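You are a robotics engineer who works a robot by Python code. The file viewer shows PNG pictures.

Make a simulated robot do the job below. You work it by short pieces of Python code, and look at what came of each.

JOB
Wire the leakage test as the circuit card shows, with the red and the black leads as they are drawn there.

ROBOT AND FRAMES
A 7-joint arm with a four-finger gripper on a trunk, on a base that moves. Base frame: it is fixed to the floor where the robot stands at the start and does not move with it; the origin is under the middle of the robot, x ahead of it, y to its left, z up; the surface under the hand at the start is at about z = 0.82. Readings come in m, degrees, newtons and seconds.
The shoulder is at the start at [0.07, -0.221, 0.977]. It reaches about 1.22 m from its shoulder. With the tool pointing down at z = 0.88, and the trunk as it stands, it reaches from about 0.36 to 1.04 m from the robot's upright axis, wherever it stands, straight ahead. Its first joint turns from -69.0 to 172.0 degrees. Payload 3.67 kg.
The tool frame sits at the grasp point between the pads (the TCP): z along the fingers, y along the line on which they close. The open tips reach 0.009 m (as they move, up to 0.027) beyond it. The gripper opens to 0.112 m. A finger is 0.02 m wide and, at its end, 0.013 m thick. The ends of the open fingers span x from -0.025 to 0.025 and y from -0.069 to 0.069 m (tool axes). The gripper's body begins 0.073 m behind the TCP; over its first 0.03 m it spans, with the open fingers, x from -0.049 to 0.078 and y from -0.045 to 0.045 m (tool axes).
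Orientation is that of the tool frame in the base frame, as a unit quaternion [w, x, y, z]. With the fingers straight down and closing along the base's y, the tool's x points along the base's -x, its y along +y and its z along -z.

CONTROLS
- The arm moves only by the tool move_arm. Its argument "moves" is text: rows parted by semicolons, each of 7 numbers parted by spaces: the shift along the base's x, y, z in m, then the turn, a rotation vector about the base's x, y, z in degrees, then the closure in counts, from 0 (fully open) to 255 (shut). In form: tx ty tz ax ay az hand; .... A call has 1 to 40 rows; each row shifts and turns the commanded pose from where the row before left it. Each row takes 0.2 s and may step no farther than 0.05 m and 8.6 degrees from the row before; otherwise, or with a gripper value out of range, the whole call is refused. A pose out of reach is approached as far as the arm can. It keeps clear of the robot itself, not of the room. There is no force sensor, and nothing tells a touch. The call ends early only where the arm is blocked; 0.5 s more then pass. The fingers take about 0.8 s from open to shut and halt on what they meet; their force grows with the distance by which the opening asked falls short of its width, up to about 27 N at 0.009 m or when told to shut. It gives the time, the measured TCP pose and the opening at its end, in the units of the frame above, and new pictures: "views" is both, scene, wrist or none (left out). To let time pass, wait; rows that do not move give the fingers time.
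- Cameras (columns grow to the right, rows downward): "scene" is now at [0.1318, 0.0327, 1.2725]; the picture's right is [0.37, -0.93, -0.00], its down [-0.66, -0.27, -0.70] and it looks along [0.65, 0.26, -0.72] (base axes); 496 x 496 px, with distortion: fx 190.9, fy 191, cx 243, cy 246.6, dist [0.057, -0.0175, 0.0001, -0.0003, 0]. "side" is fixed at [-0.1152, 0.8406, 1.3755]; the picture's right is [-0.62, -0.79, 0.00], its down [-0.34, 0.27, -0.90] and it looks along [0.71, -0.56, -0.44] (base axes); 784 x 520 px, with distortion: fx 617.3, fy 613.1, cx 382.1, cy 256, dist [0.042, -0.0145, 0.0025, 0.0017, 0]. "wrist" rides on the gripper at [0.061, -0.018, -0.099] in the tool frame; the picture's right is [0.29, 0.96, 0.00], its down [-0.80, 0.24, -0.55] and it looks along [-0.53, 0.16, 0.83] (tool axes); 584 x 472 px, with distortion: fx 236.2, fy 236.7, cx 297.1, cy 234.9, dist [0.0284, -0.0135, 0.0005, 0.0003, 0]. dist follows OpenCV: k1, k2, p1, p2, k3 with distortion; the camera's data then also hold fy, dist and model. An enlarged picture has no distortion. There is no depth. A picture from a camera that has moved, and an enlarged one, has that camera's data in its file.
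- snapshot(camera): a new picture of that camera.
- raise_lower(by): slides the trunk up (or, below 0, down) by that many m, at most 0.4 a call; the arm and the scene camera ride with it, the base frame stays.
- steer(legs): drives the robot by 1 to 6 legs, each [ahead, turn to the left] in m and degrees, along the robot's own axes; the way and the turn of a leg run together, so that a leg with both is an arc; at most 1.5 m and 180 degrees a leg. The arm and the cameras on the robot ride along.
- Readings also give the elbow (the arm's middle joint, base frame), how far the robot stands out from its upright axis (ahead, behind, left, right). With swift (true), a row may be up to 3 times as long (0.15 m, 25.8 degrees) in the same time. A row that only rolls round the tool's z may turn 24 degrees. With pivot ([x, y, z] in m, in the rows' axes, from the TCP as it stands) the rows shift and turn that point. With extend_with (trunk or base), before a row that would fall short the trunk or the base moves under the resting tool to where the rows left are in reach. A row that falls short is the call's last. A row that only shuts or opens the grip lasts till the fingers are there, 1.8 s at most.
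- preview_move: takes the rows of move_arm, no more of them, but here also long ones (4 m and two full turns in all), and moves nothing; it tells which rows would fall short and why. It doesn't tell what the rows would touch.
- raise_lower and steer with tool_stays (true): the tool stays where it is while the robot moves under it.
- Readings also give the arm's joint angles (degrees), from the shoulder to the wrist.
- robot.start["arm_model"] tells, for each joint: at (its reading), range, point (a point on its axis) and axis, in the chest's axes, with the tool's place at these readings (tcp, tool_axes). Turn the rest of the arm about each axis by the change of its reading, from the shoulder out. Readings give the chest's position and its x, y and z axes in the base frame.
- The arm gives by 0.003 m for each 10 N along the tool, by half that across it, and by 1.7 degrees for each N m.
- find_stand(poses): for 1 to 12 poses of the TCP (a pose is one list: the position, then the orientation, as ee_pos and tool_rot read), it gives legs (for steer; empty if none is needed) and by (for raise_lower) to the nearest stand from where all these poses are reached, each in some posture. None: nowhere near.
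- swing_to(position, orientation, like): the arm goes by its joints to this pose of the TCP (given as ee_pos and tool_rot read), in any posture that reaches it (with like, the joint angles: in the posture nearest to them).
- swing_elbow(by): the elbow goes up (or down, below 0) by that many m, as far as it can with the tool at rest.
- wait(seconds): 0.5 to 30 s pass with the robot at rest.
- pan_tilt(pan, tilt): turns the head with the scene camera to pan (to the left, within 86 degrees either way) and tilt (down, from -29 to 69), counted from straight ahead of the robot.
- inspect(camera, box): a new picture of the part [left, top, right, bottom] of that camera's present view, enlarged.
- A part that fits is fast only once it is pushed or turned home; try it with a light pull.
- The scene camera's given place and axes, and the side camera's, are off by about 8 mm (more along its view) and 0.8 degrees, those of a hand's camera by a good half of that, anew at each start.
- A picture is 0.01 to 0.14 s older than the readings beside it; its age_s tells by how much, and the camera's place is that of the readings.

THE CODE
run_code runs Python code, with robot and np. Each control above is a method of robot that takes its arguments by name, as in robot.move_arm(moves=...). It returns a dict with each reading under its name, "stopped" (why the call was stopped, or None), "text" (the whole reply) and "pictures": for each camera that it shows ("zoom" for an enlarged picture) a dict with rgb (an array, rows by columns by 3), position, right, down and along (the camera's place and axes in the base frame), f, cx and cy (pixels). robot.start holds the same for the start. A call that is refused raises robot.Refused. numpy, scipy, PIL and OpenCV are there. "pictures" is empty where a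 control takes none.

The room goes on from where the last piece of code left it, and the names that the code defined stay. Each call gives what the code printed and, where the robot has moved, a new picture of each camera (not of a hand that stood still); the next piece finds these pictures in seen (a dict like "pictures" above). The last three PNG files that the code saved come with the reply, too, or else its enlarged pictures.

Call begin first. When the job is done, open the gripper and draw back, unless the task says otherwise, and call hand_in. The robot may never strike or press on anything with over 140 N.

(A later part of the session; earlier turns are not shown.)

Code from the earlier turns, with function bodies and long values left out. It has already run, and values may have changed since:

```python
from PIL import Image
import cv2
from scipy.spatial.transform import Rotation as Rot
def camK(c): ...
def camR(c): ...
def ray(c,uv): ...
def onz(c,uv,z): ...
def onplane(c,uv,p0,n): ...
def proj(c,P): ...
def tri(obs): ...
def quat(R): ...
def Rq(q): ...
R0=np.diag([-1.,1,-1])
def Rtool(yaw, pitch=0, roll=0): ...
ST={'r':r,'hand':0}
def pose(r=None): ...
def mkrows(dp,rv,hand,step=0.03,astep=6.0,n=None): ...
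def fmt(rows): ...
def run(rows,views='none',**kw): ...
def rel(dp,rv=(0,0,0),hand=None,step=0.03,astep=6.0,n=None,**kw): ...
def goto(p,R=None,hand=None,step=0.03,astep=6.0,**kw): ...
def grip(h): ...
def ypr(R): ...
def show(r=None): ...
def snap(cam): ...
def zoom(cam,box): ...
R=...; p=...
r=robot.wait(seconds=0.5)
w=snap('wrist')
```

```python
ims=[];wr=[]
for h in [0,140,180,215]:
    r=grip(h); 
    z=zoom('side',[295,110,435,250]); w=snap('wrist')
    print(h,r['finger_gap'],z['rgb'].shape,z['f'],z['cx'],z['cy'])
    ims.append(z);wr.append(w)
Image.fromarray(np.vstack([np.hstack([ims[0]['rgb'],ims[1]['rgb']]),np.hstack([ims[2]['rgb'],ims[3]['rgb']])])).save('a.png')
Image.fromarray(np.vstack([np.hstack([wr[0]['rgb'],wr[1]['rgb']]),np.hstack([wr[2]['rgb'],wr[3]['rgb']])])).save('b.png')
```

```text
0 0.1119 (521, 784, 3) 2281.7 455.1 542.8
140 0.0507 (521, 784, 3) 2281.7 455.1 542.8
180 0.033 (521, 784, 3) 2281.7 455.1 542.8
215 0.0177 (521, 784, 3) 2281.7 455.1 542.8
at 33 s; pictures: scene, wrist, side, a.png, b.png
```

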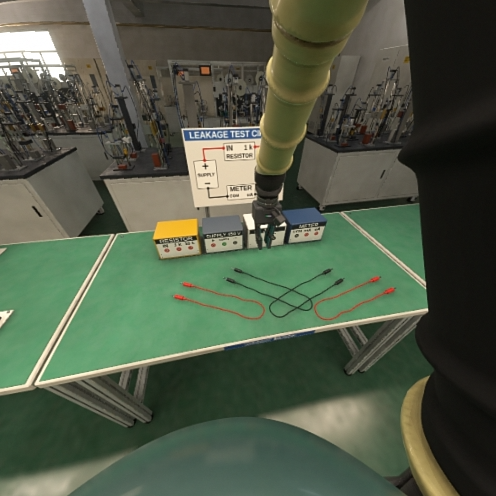

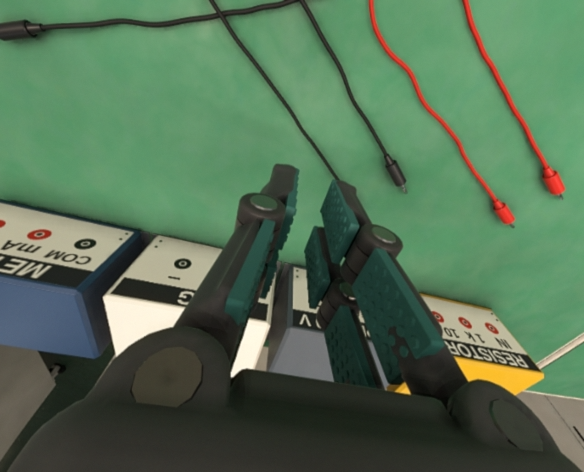

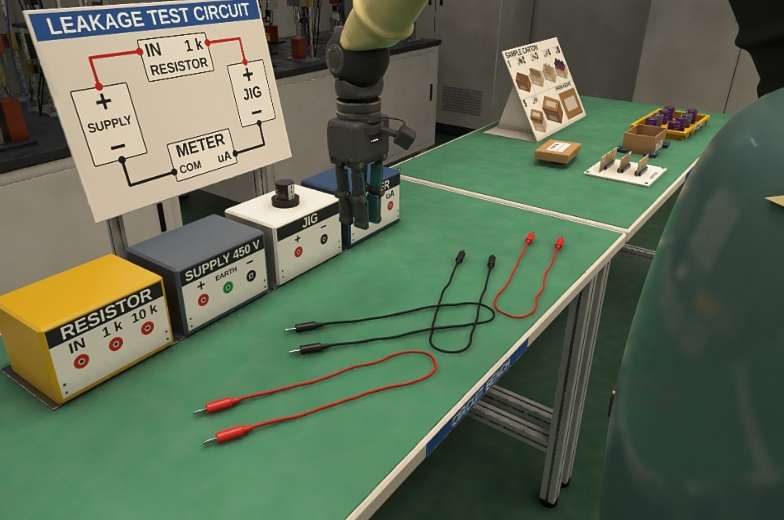

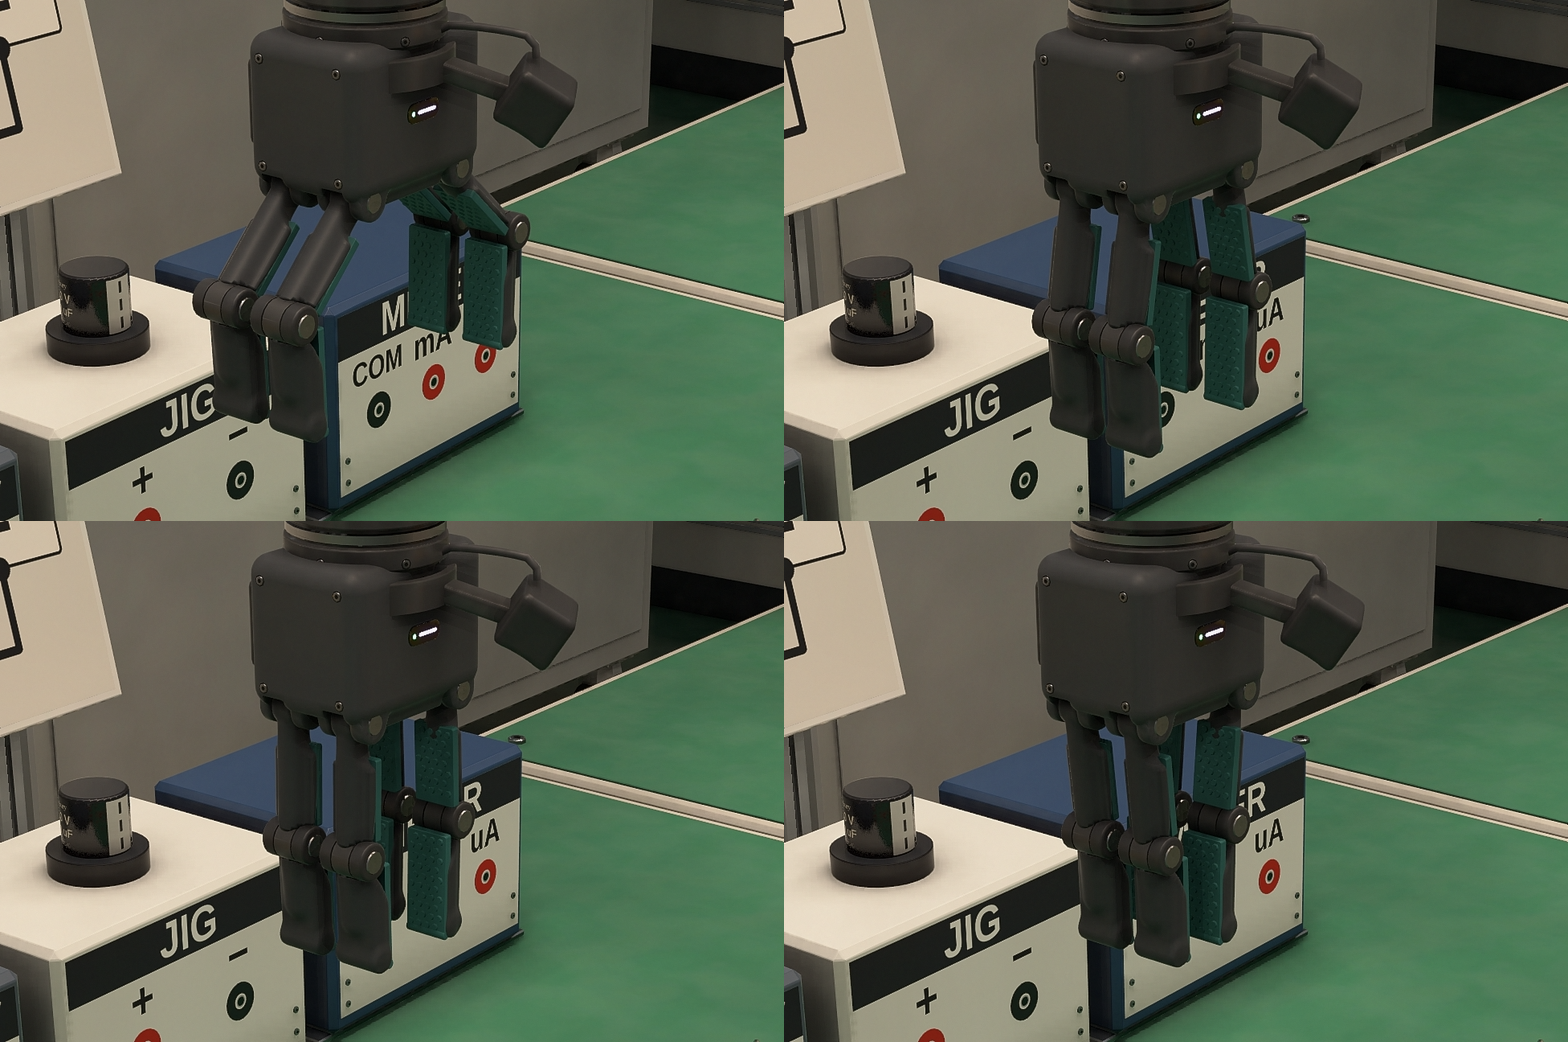

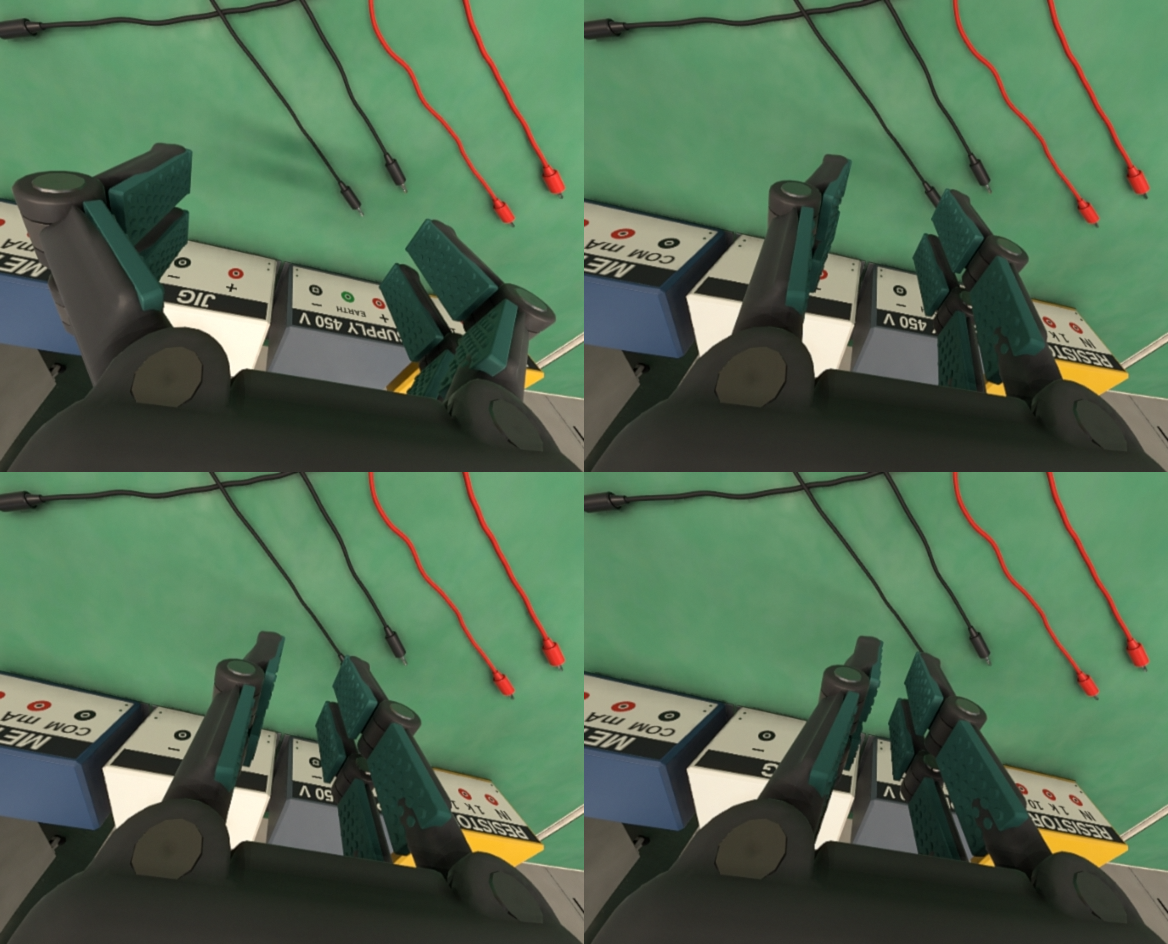

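```python
YAW=15.4
U=np.array([np.cos(np.radians(YAW)),np.sin(np.radians(YAW)),0]);V=np.array([-U[1],U[0],0]);Z=np.array([0,0,1.])
SK={'IN':[0.6499,0.7341],'1k':[0.6638,0.6874],'10k':[0.6763,0.6396],'S+':[0.7034,0.5453],'E':[0.7174,0.4978],'S-':[0.73,0.4499],'J+':[0.7599,0.3412],'J-':[0.7774,0.275],'COM':[0.8069,0.1661],'mA':[0.8186,0.1187],'uA':[0.8315,0.071]}
SK={k:np.array(v+[0.882]) for k,v in SK.items()}
def rect(c,P,a,b,half=(0.02,0.02),res=0.0002):
    xs=np.arange(-half[0],half[0]+1e-9,res);ys=np.arange(-half[1],half[1]+1e-9,res)
    X,Y=np.meshgrid(xs,ys)
    pts=np.array(P)+X[...,None]*a+Y[...,None]*b
    K,d=camK(c);Q=(pts-np.array(c['position']))@camR(c)
    x=Q[...,0]/Q[...,2];y=Q[...,1]/Q[...,2];r2=x*x+y*y
    k=1+d[0]*r2+d[1]*r2*r2+d[4]*r2**3
    xd=x*k+2*d[2]*x*y+d[3]*(r2+2*x*x);yd=y*k+d[2]*(r2+2*y*y)+2*d[3]*x*y
    return cv2.remap(c['rgb'],(K[0,0]*xd+K[0,2]).astype('f4'),(K[1,1]*yd+K[1,2]).astype('f4'),cv2.INTER_CUBIC)
def zoomat(cam,c,P,mag=4):
    H,W=c['rgb'].shape[:2];u,v=proj(c,P);hw=W/mag/2;hh=H/mag/2
    u=np.clip(u,hw,W-hw);v=np.clip(v,hh,H-hh)
    return zoom(cam,[round(u-hw),round(v-hh),round(u+hw),round(v+hh)])
grip(0)
r=goto(SK['S-']-0.085*U+0.035*Z+0.0*V,Rtool(YAW),views='wrist');show()
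w=r['pictures']['wrist']
z=zoomat('wrist',w,SK['S-'],3)
print({a:b for a,b in z.items() if a!='rgb'})
Image.fromarray(z['rgb']).save('a.png')
Image.fromarray(rect(z,SK['S-'],-V,-Z,(0.05,0.04),0.00015)).save('b.png')
```

```text
t 35.9 p [0.6481 0.4262 0.9157] ypr [15.63  0.08 -0.24] gap 0.112 q [141.5, -14.2, 3.2, 103.6, 14.5, -37.4, -2.5] elb [0.3364, 0.347, 1.4977] chest [-0.0849, 0.3412, 1.1268]
{'position': array([0.5943, 0.3911, 1.0158]), 'right': array([-0.5356,  0.8445, -0.0037]), 'down': array([0.7021, 0.4477, 0.5536]), 'along': array([ 0.4691,  0.2939, -0.8328]), 'f': 711.1, 'cx': 374.1, 'cy': 63.0, 'age_s': 0.035}
at 36 s; pictures: scene, wrist, side, a.png, b.png
```

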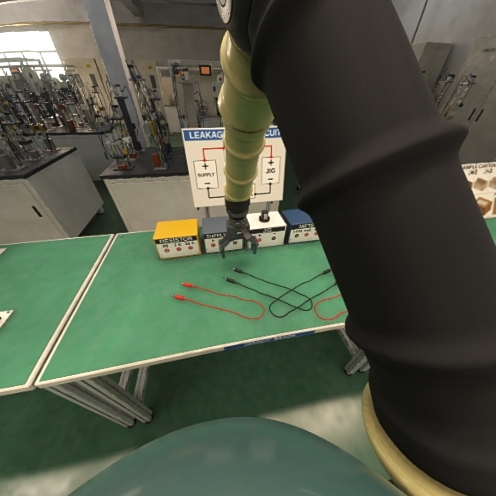

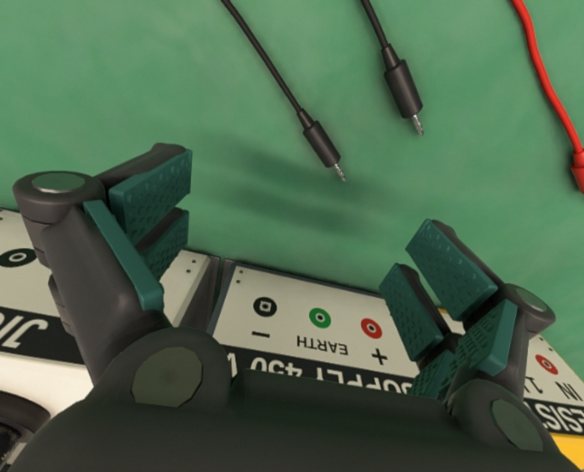

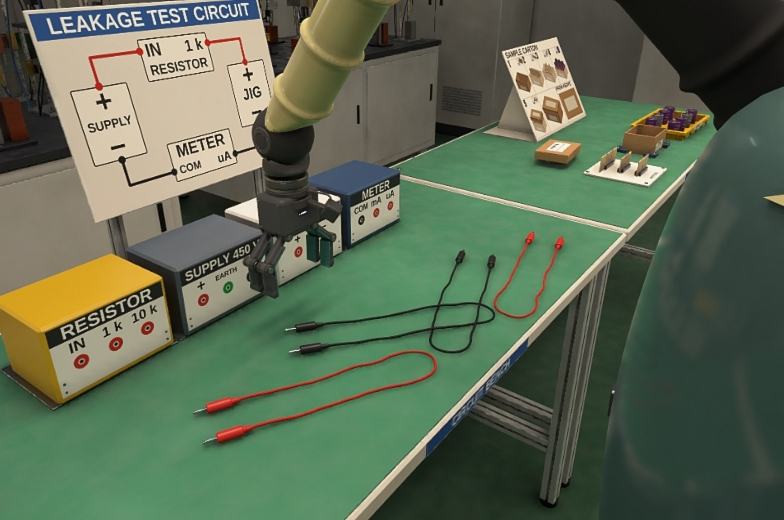

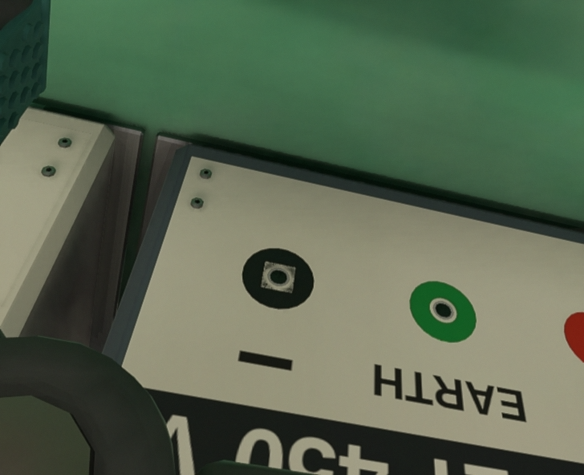

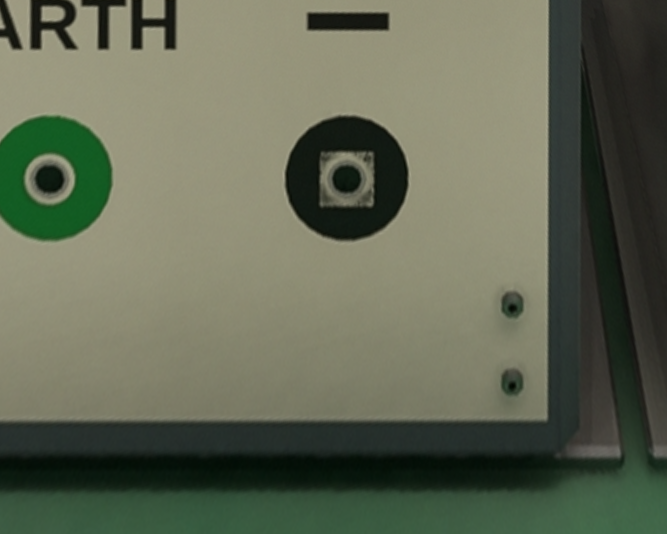

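```python
for k,(a,b) in {'S-':((265,307),(315,291)),'E':((320,317),(348,297)),'S+':((371,327),(378,303))}.items():
    print(k,tri([(w,a),(wr[0],b)]))
VIEWS=[]
def record(zoomon=None,tag=''):
    r=ST['r'];p,R=pose();w=snap('wrist')
    e={'p':p,'R':R,'w':w,'q':r['joint angles'],'tag':tag,'z':None}
    if zoomon is not None: e['z']=zoomat('wrist',w,zoomon,2)
    VIEWS.append(e);return e
record(SK['E'])
Pc=SK['E']
plan=[(Pc-0.10*U+0.03*Z,Rtool(YAW,25)),
(Pc-0.10*U+0.07*V+0.04*Z,Rtool(YAW-35,15)),
(Pc-0.09*U-0.07*V+0.04*Z,Rtool(YAW+35,15)),
(Pc-0.20*U+0.05*Z,Rtool(YAW,30)),
(Pc-0.08*U+0.12*Z,Rtool(YAW,0)),
(Pc-0.11*U+0.05*Z,Rtool(YAW,10,20)),
(Pc-0.11*U+0.05*Z,Rtool(YAW,10,-20)),
]
for p,R in plan:
    goto(p,R);show();record(Pc)
def montage(ims,cols,name,scale=1):
    h=max(i.shape[0] for i in ims);w_=max(i.shape[1] for i in ims)
    rows=(len(ims)+cols-1)//cols;M=np.zeros((rows*h,cols*w_,3),'u1')
    for k,i in enumerate(ims): M[k//cols*h:k//cols*h+i.shape[0],k%cols*w_:k%cols*w_+i.shape[1]]=i
    if scale!=1: M=cv2.resize(M,None,fx=scale,fy=scale,interpolation=cv2.INTER_AREA if scale<1 else cv2.INTER_CUBIC)
    Image.fromarray(M).save(name)
montage([e['z']['rgb'] for e in VIEWS],4,'a.png',0.6)
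```

```text
S- (array([0.7483, 0.4558, 0.8813]), [0.001, 0.001])
E (array([0.7324, 0.5027, 0.8824]), [0.0011, 0.0011])
S+ (array([0.7265, 0.5596, 0.8729]), [0.0003, 0.0003])
t 39.3 p [0.6213 0.4719 0.9144] ypr [15.29 25.2   0.12] gap 0.112 q [140.5, 3.4, 25.0, 117.5, -89.6, -22.9, 95.9] elb [0.3811, 0.2067, 1.5054] chest [-0.0853, 0.3414, 1.1273]
t 41.3 p [0.6017 0.5392 0.9228] ypr [-19.62  14.7   -0.02] gap 0.112 q [136.0, -0.3, 34.0, 106.0, -57.9, -42.7, 104.1] elb [0.4022, 0.2531, 1.4808] chest [-0.0849, 0.3414, 1.1272]
t 44.3 p [0.6497 0.4052 0.9205] ypr [50.67 15.17 -0.19] gap 0.112 q [130.0, 30.0, 38.3, 112.4, -71.9, -40.3, 26.0] elb [0.4533, -0.0082, 1.4001] chest [-0.0849, 0.3411, 1.1257]
t 46.4 p [0.5269 0.4428 0.9314] ypr [15.26 30.36  0.39] gap 0.112 q [138.7, 16.8, 37.1, 132.6, -112.3, -42.7, 115.4] elb [0.4094, 0.099, 1.4865] chest [-0.0837, 0.3403, 1.1272]
t 48.0 p [0.6385 0.4754 1.0008] ypr [15.63 -0.14 -0.21] gap 0.112 q [129.8, 20.7, 46.9, 100.2, -53.7, -62.8, 53.5] elb [0.4583, 0.0775, 1.4245] chest [-0.0842, 0.3406, 1.1268]
t 49.4 p [0.6099 0.4709 0.9338] ypr [15.01  9.83 20.05] gap 0.112 q [126.5, 30.9, 44.8, 113.1, -64.6, -36.0, 57.8] elb [0.4651, -0.0102, 1.3792] chest [-0.0831, 0.3418, 1.1264]
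t 51.3 p [0.6119 0.4684 0.9322] ypr [ 15.69   9.92 -20.03] gap 0.112 q [133.5, 5.5, 36.6, 107.1, -66.8, -58.1, 72.7] elb [0.4284, 0.2031, 1.4633] chest [-0.0833, 0.3419, 1.1267]
at 51 s; pictures: scene, wrist, side, a.png
```

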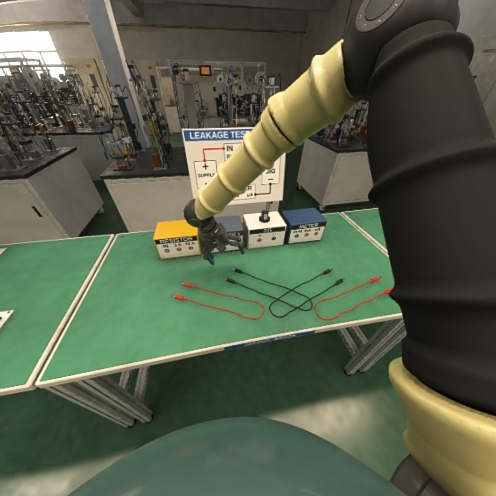

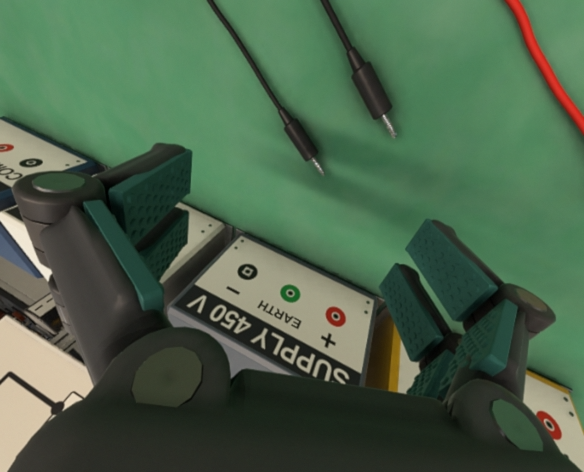

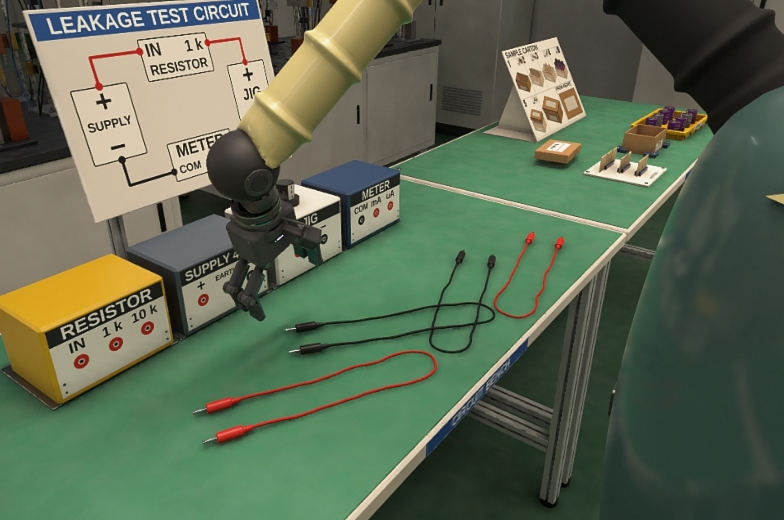

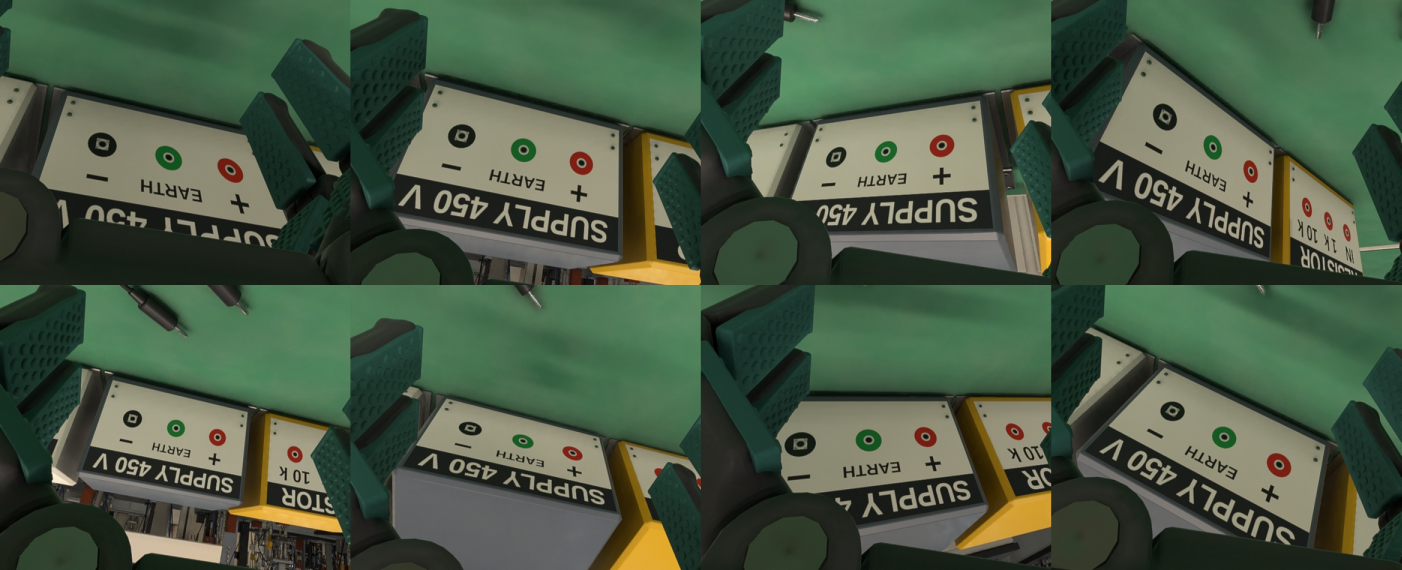

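```python
for k in SK: SK[k]=SK[k]+np.array([0.015,0.006,0])
plan=[]
Pc=SK['1k']
plan+=[(Pc,Pc-0.10*U+0.04*Z,Rtool(YAW,0)),(Pc,Pc-0.12*U-0.07*V+0.04*Z,Rtool(YAW+30,15)),(Pc,Pc-0.12*U+0.05*V+0.04*Z,Rtool(YAW-25,10))]
Pc=(SK['J+']+SK['J-'])/2
plan+=[(Pc,Pc-0.12*U+0.07*V+0.04*Z,Rtool(YAW-35,10)),(Pc,Pc-0.10*U+0.04*Z,Rtool(YAW,0)),(Pc,Pc-0.12*U-0.07*V+0.04*Z,Rtool(YAW+30,10))]
Pc=SK['mA']
plan+=[(Pc,Pc-0.12*U+0.07*V+0.04*Z,Rtool(YAW-35,10)),(Pc,Pc-0.10*U+0.04*Z,Rtool(YAW,0)),(Pc,Pc-0.12*U-0.07*V+0.04*Z,Rtool(YAW+30,10))]
for Pc,p,R in plan:
    goto(p,R);show();record(Pc)
montage([e['z']['rgb'] for e in VIEWS[8:]],3,'a.png',0.6)
```

```text
t 53.1 p [0.5823 0.6689 0.9221] ypr [15.17 -0.13 -0.1 ] gap 0.112 q [121.0, 1.6, 51.3, 89.6, -52.7, -58.7, 64.2] elb [0.4782, 0.2595, 1.3741] chest [-0.0834, 0.3418, 1.1264]
t 54.8 p [0.584  0.5934 0.9195] ypr [45.47 15.1   0.03] gap 0.112 q [125.7, 12.2, 48.3, 107.1, -73.1, -42.5, 48.4] elb [0.472, 0.1613, 1.4065] chest [-0.0831, 0.3417, 1.1264]
t 57.4 p [0.5481 0.7093 0.9218] ypr [-9.32  9.79 -0.12] gap 0.112 q [127.5, -7.7, 47.2, 92.4, -54.7, -52.1, 97.5] elb [0.4215, 0.3332, 1.4186] chest [-0.0845, 0.3419, 1.1266]
t 60.6 p [0.6507 0.3492 0.9226] ypr [-19.68  10.18   0.37] gap 0.112 q [136.9, 21.1, 27.6, 112.1, -65.0, -44.4, 92.1] elb [0.4208, 0.0555, 1.4636] chest [-0.0846, 0.342, 1.1264]
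t 62.6 p [0.6858 0.2874 0.9216] ypr [15.4  -0.16 -0.33] gap 0.112 q [130.7, 34.4, 34.3, 105.0, -61.0, -57.4, 43.3] elb [0.4414, -0.0478, 1.388] chest [-0.0844, 0.3417, 1.1261]
t 64.4 p [0.6863 0.2139 0.9224] ypr [45.09 10.08  0.04] gap 0.112 q [133.4, 48.1, 33.6, 111.0, -71.9, -52.4, 13.3] elb [0.3957, -0.1533, 1.3528] chest [-0.0843, 0.3417, 1.1265]
t 67.1 p [0.6997 0.1598 0.9222] ypr [-19.19  10.     0.06] gap 0.112 q [139.3, 41.9, 22.6, 110.7, -74.0, -51.7, 77.9] elb [0.3859, -0.1238, 1.404] chest [-0.0854, 0.3408, 1.1262]
t 68.9 p [0.7369 0.0961 0.9225] ypr [14.93 -0.1   0.13] gap 0.112 q [133.8, 49.6, 28.6, 99.2, -64.7, -63.5, 26.8] elb [0.3887, -0.1707, 1.3453] chest [-0.0855, 0.3413, 1.1261]
t 71.2 p [0.7384 0.0277 0.922 ] ypr [45.61  9.83 -0.02] gap 0.112 q [136.4, 62.7, 30.2, 101.3, -71.9, -60.8, -7.6] elb [0.3311, -0.2551, 1.2908] chest [-0.0855, 0.3411, 1.1262]
at 71 s; pictures: scene, wrist, side, a.png
```

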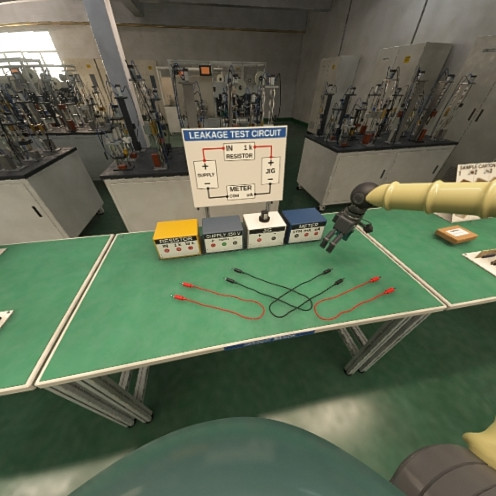

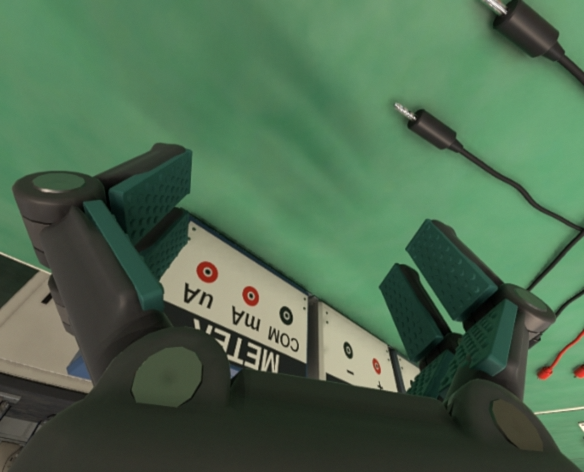

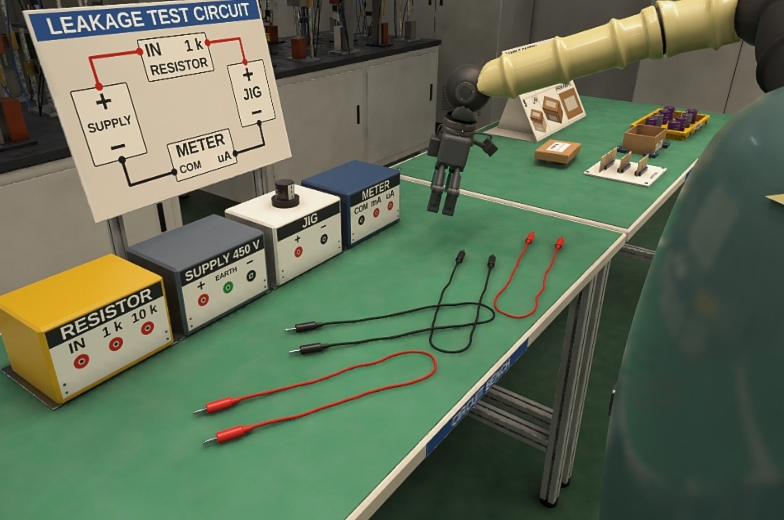

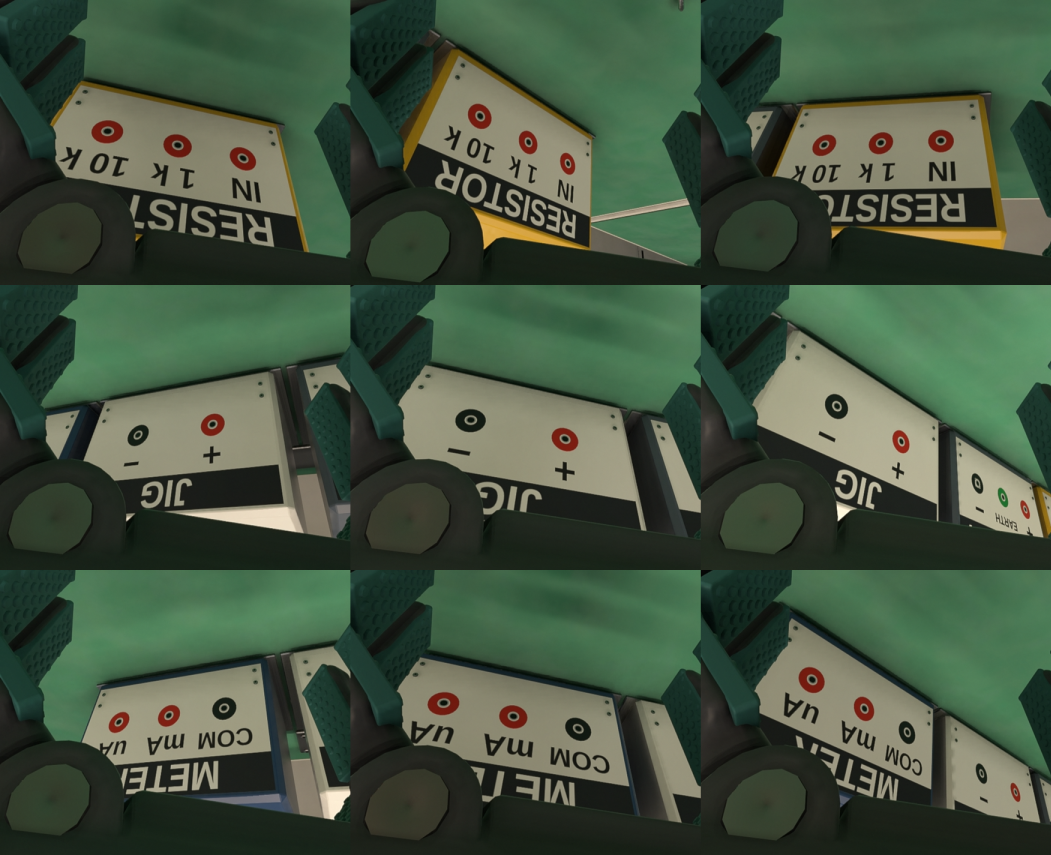

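```python
from scipy.optimize import least_squares
from scipy.ndimage import map_coordinates, gaussian_filter, binary_fill_holes
def finddisc(c,P,half=0.026,res=0.0002,dbg=False):
    H,W=c['rgb'].shape[:2]
    if (np.array(P)-c['position'])@c['along']<0.02: return None
    u,v=proj(c,P)
    if not(10<u<W-10 and 10<v<H-10): return None
    I=rect(c,P,-V,-Z,(half,half),res).astype(float)
    g=gaussian_filter(I.min(2),1.0)
    hi=np.percentile(g,75)
    m=binary_fill_holes(g<0.62*hi).astype('u1')
    n,lab,st,cen=cv2.connectedComponentsWithStats(m)
    best=None;mid=(I.shape[0]-1)/2
    for i in range(1,n):
        x,y,w_,h_,a=st[i];rad=np.sqrt(a/np.pi)*res
        if 0.008<rad<0.0125 and 0.85<w_/h_<1.18 and a/(w_*h_)>0.72 and x>0 and y>0 and x+w_<m.shape[1] and y+h_<m.shape[0]:
            d=np.hypot(*(cen[i]-mid))
            if best is None or d<best[0]: best=(d,cen[i],rad/res)
    if best is None: return None
    cx,cy=best[1];rad=best[2];pts=[]
    for t in np.radians(np.arange(0,360,5)):
        rs=np.arange(rad-9,rad+9,0.25);pr=map_coordinates(g,[cy+rs*np.sin(t),cx+rs*np.cos(t)],order=1,mode='nearest')
        lo,hi2=pr[:8].mean(),pr[-8:].mean()
        if hi2-lo<15: continue
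        f=np.clip((pr-lo)/(hi2-lo),0,1);e=rs[-1]-f.sum()*0.25
        pts.append((cx+e*np.cos(t),cy+e*np.sin(t)))
    if len(pts)<60: return None
    pts=np.array(pts,'f4');(ex,ey),(A,B),ang=cv2.fitEllipse(pts)
    if np.std(np.hypot(pts[:,0]-ex,pts[:,1]-ey))>1.5: return None
    Q=np.array(P)+(ex*res-half)*(-V)+(ey*res-half)*(-Z)
    return proj(c,Q),(A+B)/4*res,Q
def ncoord(c,uv):
    K,d=camK(c);return cv2.undistortPointsIter(np.array([[uv]],float),K,d,None,None,(3,100,1e-10))[0,0]
OBS=[]
for i,e in enumerate(VIEWS):
    out=[]
    for k,P in SK.items():
        f=finddisc(e['z'],P)
        if f is not None:
            OBS.append((i,k,ncoord(e['z'],f[0])));out.append('%s r%.1f d%.0f'%(k,f[1]*1e3,1e3*np.linalg.norm(f[2]-P)))
    print(i,out)
# nominal mount
tn=np.mean([e['R'].T@(e['w']['position']-e['p']) for e in VIEWS],0)
Rn=Rot.from_matrix([e['R'].T@camR(e['w']) for e in VIEWS]).mean().as_matrix()
print(tn,Rn)
def fuse(p,R,w):
    R2=camR(w)@Rn.T;Rm=Rot.from_matrix([R,R2]).mean().as_matrix()
    return (p+w['position']-Rm@tn)/2,Rm
for e in VIEWS: e['pf'],e['Rf']=fuse(e['p'],e['R'],e['w'])
keys=list(SK)
def resid(x,full=False):
    t=tn+x[:3];Rm=Rn@Rot.from_rotvec(x[3:6]).as_matrix()
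    Ps=x[6:6+3*len(keys)].reshape(-1,3);dv=x[6+3*len(keys):].reshape(-1,6)
    out=[]
    for i,k,n in OBS:
        e=VIEWS[i];R=Rot.from_rotvec(dv[i,3:]).as_matrix()@e['Rf'];p=e['pf']+dv[i,:3]
        q=Rm.T@(R.T@(Ps[keys.index(k)]-p)-t)
        out+=list((q[:2]/q[2]-n)/0.0004)
    if full: return np.array(out),dv
    return np.r_[out,(dv[:,:3]/0.0006).ravel(),(dv[:,3:]/0.001).ravel(),x[:3]/0.004,x[3:6]/0.008]
x0=np.r_[np.zeros(6),np.ravel([SK[k] for k in keys]),np.zeros(6*len(VIEWS))]
s=least_squares(resid,x0,x_scale=0.001)
cov=np.linalg.inv(s.jac.T@s.jac);sd_=np.sqrt(np.diag(cov))
print('mount',s.x[:3],sd_[:3],np.degrees(s.x[3:6]),np.degrees(sd_[3:6]))
o,dv=resid(s.x,True);print('rms',o.std(),dv.std(0))
for j,k in enumerate(keys):
    P=s.x[6+3*j:9+3*j];print(k,P,'uvz',P@U,P@V,sd_[6+3*j:9+3*j])
```

```text
0 ['S+ r10.2 d2', 'E r10.2 d2', 'S- r10.2 d2']
1 ['S+ r10.3 d2', 'E r10.2 d2', 'S- r10.3 d2']
2 ['S+ r10.2 d1', 'E r10.1 d2', 'S- r10.1 d2']
3 ['IN r10.3 d2', '1k r10.4 d2', '10k r10.3 d2', 'S+ r10.3 d2', 'E r10.3 d2', 'S- r10.3 d3']
4 ['10k r10.2 d6', 'S+ r10.2 d5', 'E r10.2 d5', 'S- r10.2 d5']
5 ['S+ r10.2 d0', 'E r10.2 d1', 'S- r10.2 d0']
6 ['10k r10.1 d5', 'S+ r10.1 d4', 'E r10.1 d4', 'S- r10.1 d3']
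7 ['S+ r10.2 d2', 'E r10.1 d3', 'S- r10.1 d2']
8 ['IN r10.1 d3', '1k r10.1 d2', '10k r10.1 d3']
9 ['IN r10.3 d4', '1k r10.4 d4', '10k r10.3 d3']
10 ['IN r10.1 d5', '1k r10.1 d5', '10k r10.1 d5']
11 ['J+ r10.0 d1', 'J- r10.0 d1']
12 ['J+ r10.1 d5', 'J- r10.0 d5']
13 ['S+ r10.3 d3', 'E r10.3 d3', 'S- r10.3 d3', 'J+ r10.2 d5', 'J- r10.2 d6']
14 ['COM r10.0 d6', 'mA r9.9 d5', 'uA r9.9 d4']
15 ['COM r10.0 d9', 'mA r9.9 d9', 'uA r9.8 d8']
16 ['J+ r10.3 d8', 'J- r10.2 d10', 'COM r10.1 d11', 'mA r10.0 d12', 'uA r10.0 d11']
[ 0.061  -0.019  -0.0991] [[ 0.2878 -0.7974 -0.5304]
 [ 0.9577  0.2397  0.1594]
 [ 0.     -0.5538  0.8326]]
mount [ 0.0012 -0.0018  0.0036] [0.0007 0.0007 0.0009] [-0.1323 -0.177  -0.1452] [0.0633 0.1009 0.0611]
rms 0.16698147426390655 [0.0004 0.0003 0.0003 0.0003 0.0002 0.0002]
IN [0.6675 0.743  0.8757] uvz 0.8408176681955198 0.5390388081421283 [0.0006 0.0006 0.0009]
1k [0.6809 0.6946 0.8757] uvz 0.8409541280172909 0.4888796594211619 [0.0006 0.0006 0.0009]
10k [0.6944 0.6464 0.8758] uvz 0.8410897409069593 0.4387635082987924 [0.0005 0.0006 0.0009]
S+ [0.7212 0.5496 0.8761] uvz 0.8412606160695154 0.33839322635705693 [0.0005 0.0005 0.0009]
E [0.7347 0.5014 0.8761] uvz 0.8414516410289453 0.2883399045859936 [0.0005 0.0006 0.0009]
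S- [0.7482 0.4533 0.8762] uvz 0.8416557290984964 0.23829982147661083 [0.0005 0.0006 0.0009]
J+ [0.7796 0.3433 0.8758] uvz 0.8427760502463482 0.12395976885983254 [0.0005 0.0006 0.0009]
J- [0.7986 0.2758 0.8758] uvz 0.8431398524644553 0.05380032455438058 [0.0005 0.0006 0.0009]
COM [0.8299 0.1649 0.8758] uvz 0.8439230417295593 -0.061388843150344236 [0.0007 0.0007 0.0011]
mA [0.8435 0.1166 0.8759] uvz 0.844192751094778 -0.11157017510805271 [0.0007 0.0007 0.0011]
uA [0.8571 0.0683 0.8759] uvz 0.844449926187639 -0.16176233020259617 [0.0008 0.0007 0.0011]
at 71 s; pictures: none, as the robot has not moved
```

```python
TC=tn+s.x[:3];RC=Rn@Rot.from_rotvec(s.x[3:6]).as_matrix()
for j,k in enumerate(keys): SK[k]=s.x[6+3*j:9+3*j].copy()
YAW=15.7
U=np.array([np.cos(np.radians(YAW)),np.sin(np.radians(YAW)),0]);V=np.array([-U[1],U[0],0])
def setpose(c,pos,Rc):
    c=dict(c);c['position']=np.array(pos);c['right'],c['down'],c['along']=Rc[:,0],Rc[:,1],Rc[:,2];return c
def wfix(c,pf,Rf): return setpose(c,pf+Rf@TC,Rf@RC)
def wtool(c): return setpose(c,TC,RC)
def look(P=None,mag=3):
    p,R=pose();w=snap('wrist');pf,Rf=fuse(p,R,w);w=wfix(w,pf,Rf)
    z=None if P is None else wfix(zoomat('wrist',w,P,mag),pf,Rf)
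    return {'w':w,'z':z,'p':pf,'R':Rf}
def hd(y): return np.array([np.cos(np.radians(y)),np.sin(np.radians(y)),0])
def grid(I,half,res,step=0.01):
    I=I.copy();H,W=I.shape[:2]
    for x in np.arange(-np.floor(half[0]/step+1e-6)*step,half[0],step):
        px=int(round((x+half[0])/res));cv2.line(I,(px,0),(px,12),(255,255,0),1);cv2.putText(I,'%d'%round(x*1e3),(px+2,24),0,0.4,(255,255,0),1)
        for y in np.arange(-np.floor(half[1]/step+1e-6)*step,half[1],step):
            cv2.circle(I,(px,int(round((y+half[1])/res))),1,(255,255,0),-1)
    for y in np.arange(-np.floor(half[1]/step+1e-6)*step,half[1],step):
        py=int(round((y+half[1])/res));cv2.line(I,(0,py),(12,py),(255,255,0),1);cv2.putText(I,'%d'%round(y*1e3),(14,py+4),0,0.4,(255,255,0),1)
    return I
def topview(c,P,yaw,half=(0.05,0.02),res=0.000125):
    a=hd(yaw);b=np.cross(a,Z)
    return grid(rect(c,P,a,b,half,res),half,res)
P=np.array([0.648,0.055,0.829]);ya=-58
L=[]
for off,yw,pt in [(0.055,ya,0),(-0.03,ya,0),(0.0,ya+60,0)]:
    goto(P+hd(yw)*off+0.085*Z,Rtool(yw,pt));show();L.append(look(P,2))
montage([topview(l['z'],P,ya) for l in L],1,'a.png')
```

```text
t 75.3 p [0.6756 0.0085 0.9138] ypr [-57.74   0.22  -0.4 ] gap 0.112 q [146.1, 57.0, 15.4, 106.9, -68.5, -62.4, 96.9] elb [0.3205, -0.2298, 1.35] chest [-0.0835, 0.3403, 1.1276]
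t 76.5 p [0.6324 0.0813 0.9155] ypr [-58.15  -0.     0.  ] gap 0.112 q [146.2, 53.2, 17.1, 114.7, -68.8, -59.1, 106.8] elb [0.3294, -0.2107, 1.3715] chest [-0.0839, 0.3401, 1.1262]
t 79.2 p [0.6474 0.0544 0.9135] ypr [ 2.06 -0.11  0.46] gap 0.112 q [143.7, 59.6, 22.1, 112.1, -72.4, -65.0, 44.6] elb [0.3201, -0.2427, 1.326] chest [-0.0859, 0.3405, 1.1251]
at 79 s; pictures: scene, wrist, side, a.png
```

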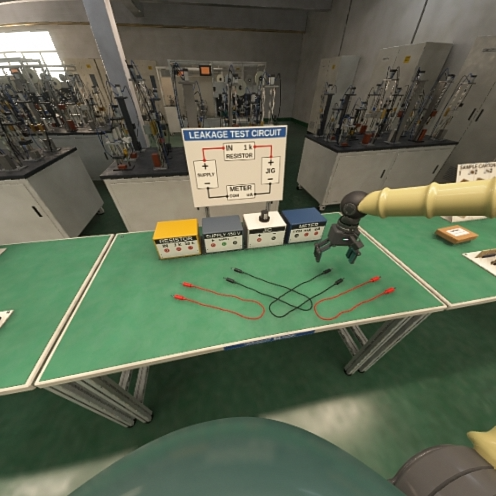

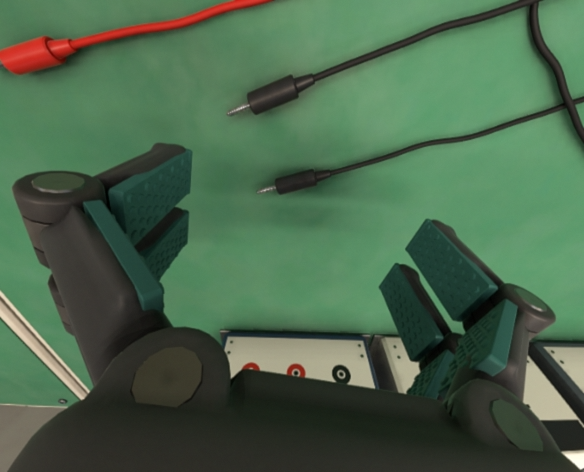

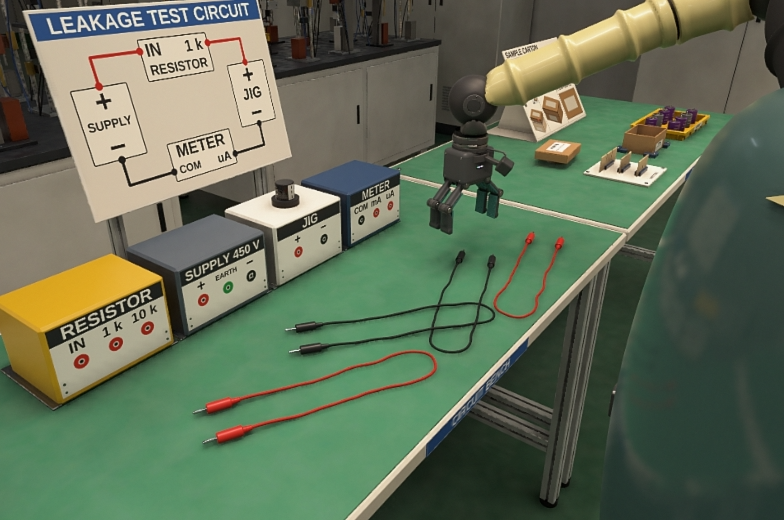

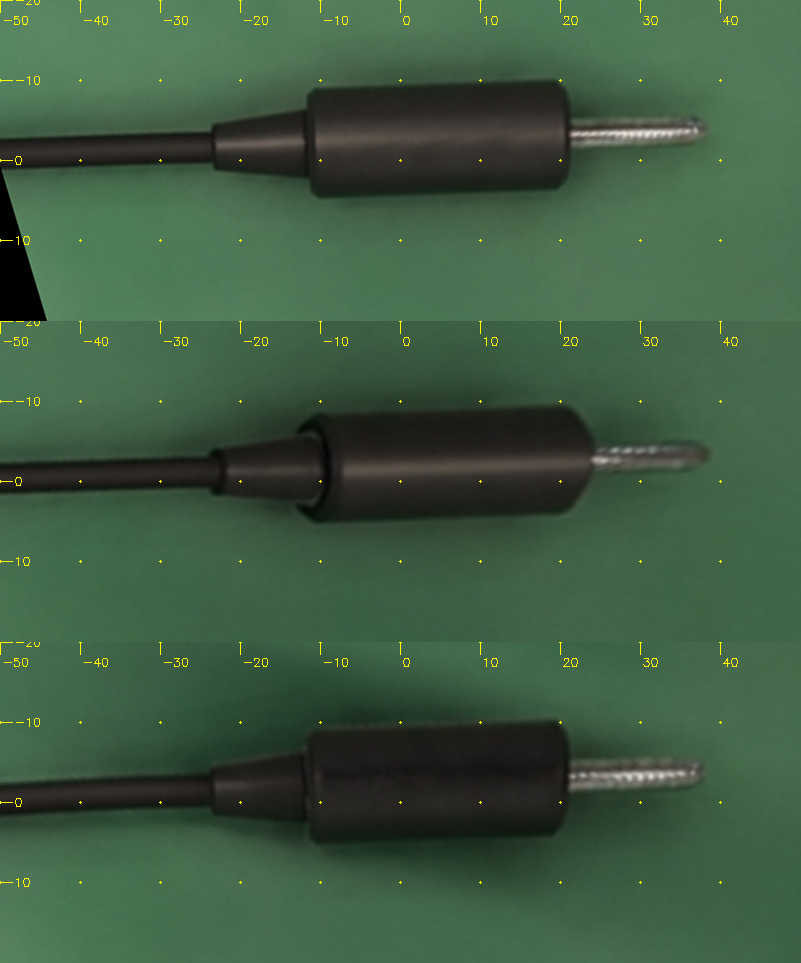

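```python
def plugfit(c,P,yaw,it=2):
    P=np.array(P,float)
    for _ in range(it):
        half=(0.06,0.025);res=0.000125
        a=hd(yaw);b=np.cross(a,Z)
        I=gaussian_filter(rect(c,P,a,b,half,res).astype(float),(1,1,0))
        g=(I[...,1]-I[...,0])/(I[...,1]+I[...,0]+1e-6)
        gt=np.median(g[I.sum(2)>5])
        m=((g<gt*0.55)&(I.sum(2)>5)).astype('u1')
        m=cv2.morphologyEx(m,cv2.MORPH_CLOSE,np.ones((5,5),'u1'))
        dt=cv2.distanceTransform(m,cv2.DIST_L2,5)
        yy,xx=np.mgrid[:m.shape[0],:m.shape[1]]
        sc_=np.minimum(dt,45)-0.03*np.hypot(yy-m.shape[0]/2,xx-m.shape[1]/2)
        y0,x0=np.unravel_index(np.argmax(sc_),m.shape)
        n,lab=cv2.connectedComponents(m);mm=binary_fill_holes(lab==lab[y0,x0])
        wd=mm.sum(0);cy=(mm*yy).sum(0)/np.maximum(wd,1)
        wb=np.median(wd[max(0,x0-40):x0+40])
        l=x0
        while l>0 and wd[l]>0.8*wb:l-=1
        rr=x0
        while rr<len(wd)-1 and wd[rr]>0.8*wb:rr+=1
        xs=np.arange(l+25,rr-25);k=np.polyfit(xs,cy[xs],1)
        tip=np.max(np.nonzero(wd>4)[0])
        mid=(l+rr)/2
        P=P+a*(mid*res-half[0])+b*(np.polyval(k,mid)*res-half[1])
        yaw=yaw-np.degrees(np.arctan(k[0]))
        out={'c':P,'yaw':yaw,'len':(rr-l)*res,'dia':np.median(wd[xs])*res,'tip':(tip-mid)*res}
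    return out
def pf_(o): return 'c %s yaw %.1f len %.1f dia %.1f tip %.1f'%(o['c'],o['yaw'],o['len']*1e3,o['dia']*1e3,o['tip']*1e3)
for l in L: print(pf_(plugfit(l['z'],P,ya)))
PL={'K2a':plugfit(L[0]['z'],P,ya)}
guess={'K2b':([0.60,0.022,0.829],-58),'R2a':([0.622,-0.122,0.83],-60),'R2b':([0.57,-0.152,0.83],-60)}
ims=[]
for k,(P,ya) in guess.items():
    P=np.array(P)
    goto(P+hd(ya)*0.06+0.018*np.cross(Z,hd(ya))+0.09*Z,Rtool(ya));l=look(P,1.6)
    o=plugfit(l['z'],P,ya);PL[k]=o;print(k,pf_(o));ims.append(topview(l['z'],o['c'],o['yaw']))
montage(ims,1,'a.png')
```

```text
c [0.653  0.0526 0.829 ] yaw -56.0 len 31.9 dia 12.2 tip 33.7
c [0.6535 0.051  0.829 ] yaw -56.2 len 31.9 dia 12.6 tip 32.3
c [0.6531 0.053  0.829 ] yaw -56.5 len 31.6 dia 13.1 tip 33.7
K2b c [0.6002 0.0199 0.829 ] yaw -53.2 len 36.1 dia 12.8 tip 35.8
R2a c [ 0.6288 -0.125   0.83  ] yaw -61.1 len 33.6 dia 15.4 tip 33.4
R2b c [ 0.5752 -0.1541  0.83  ] yaw -61.6 len 33.2 dia 15.4 tip 33.5
at 85 s; pictures: scene, wrist, side, a.png
```

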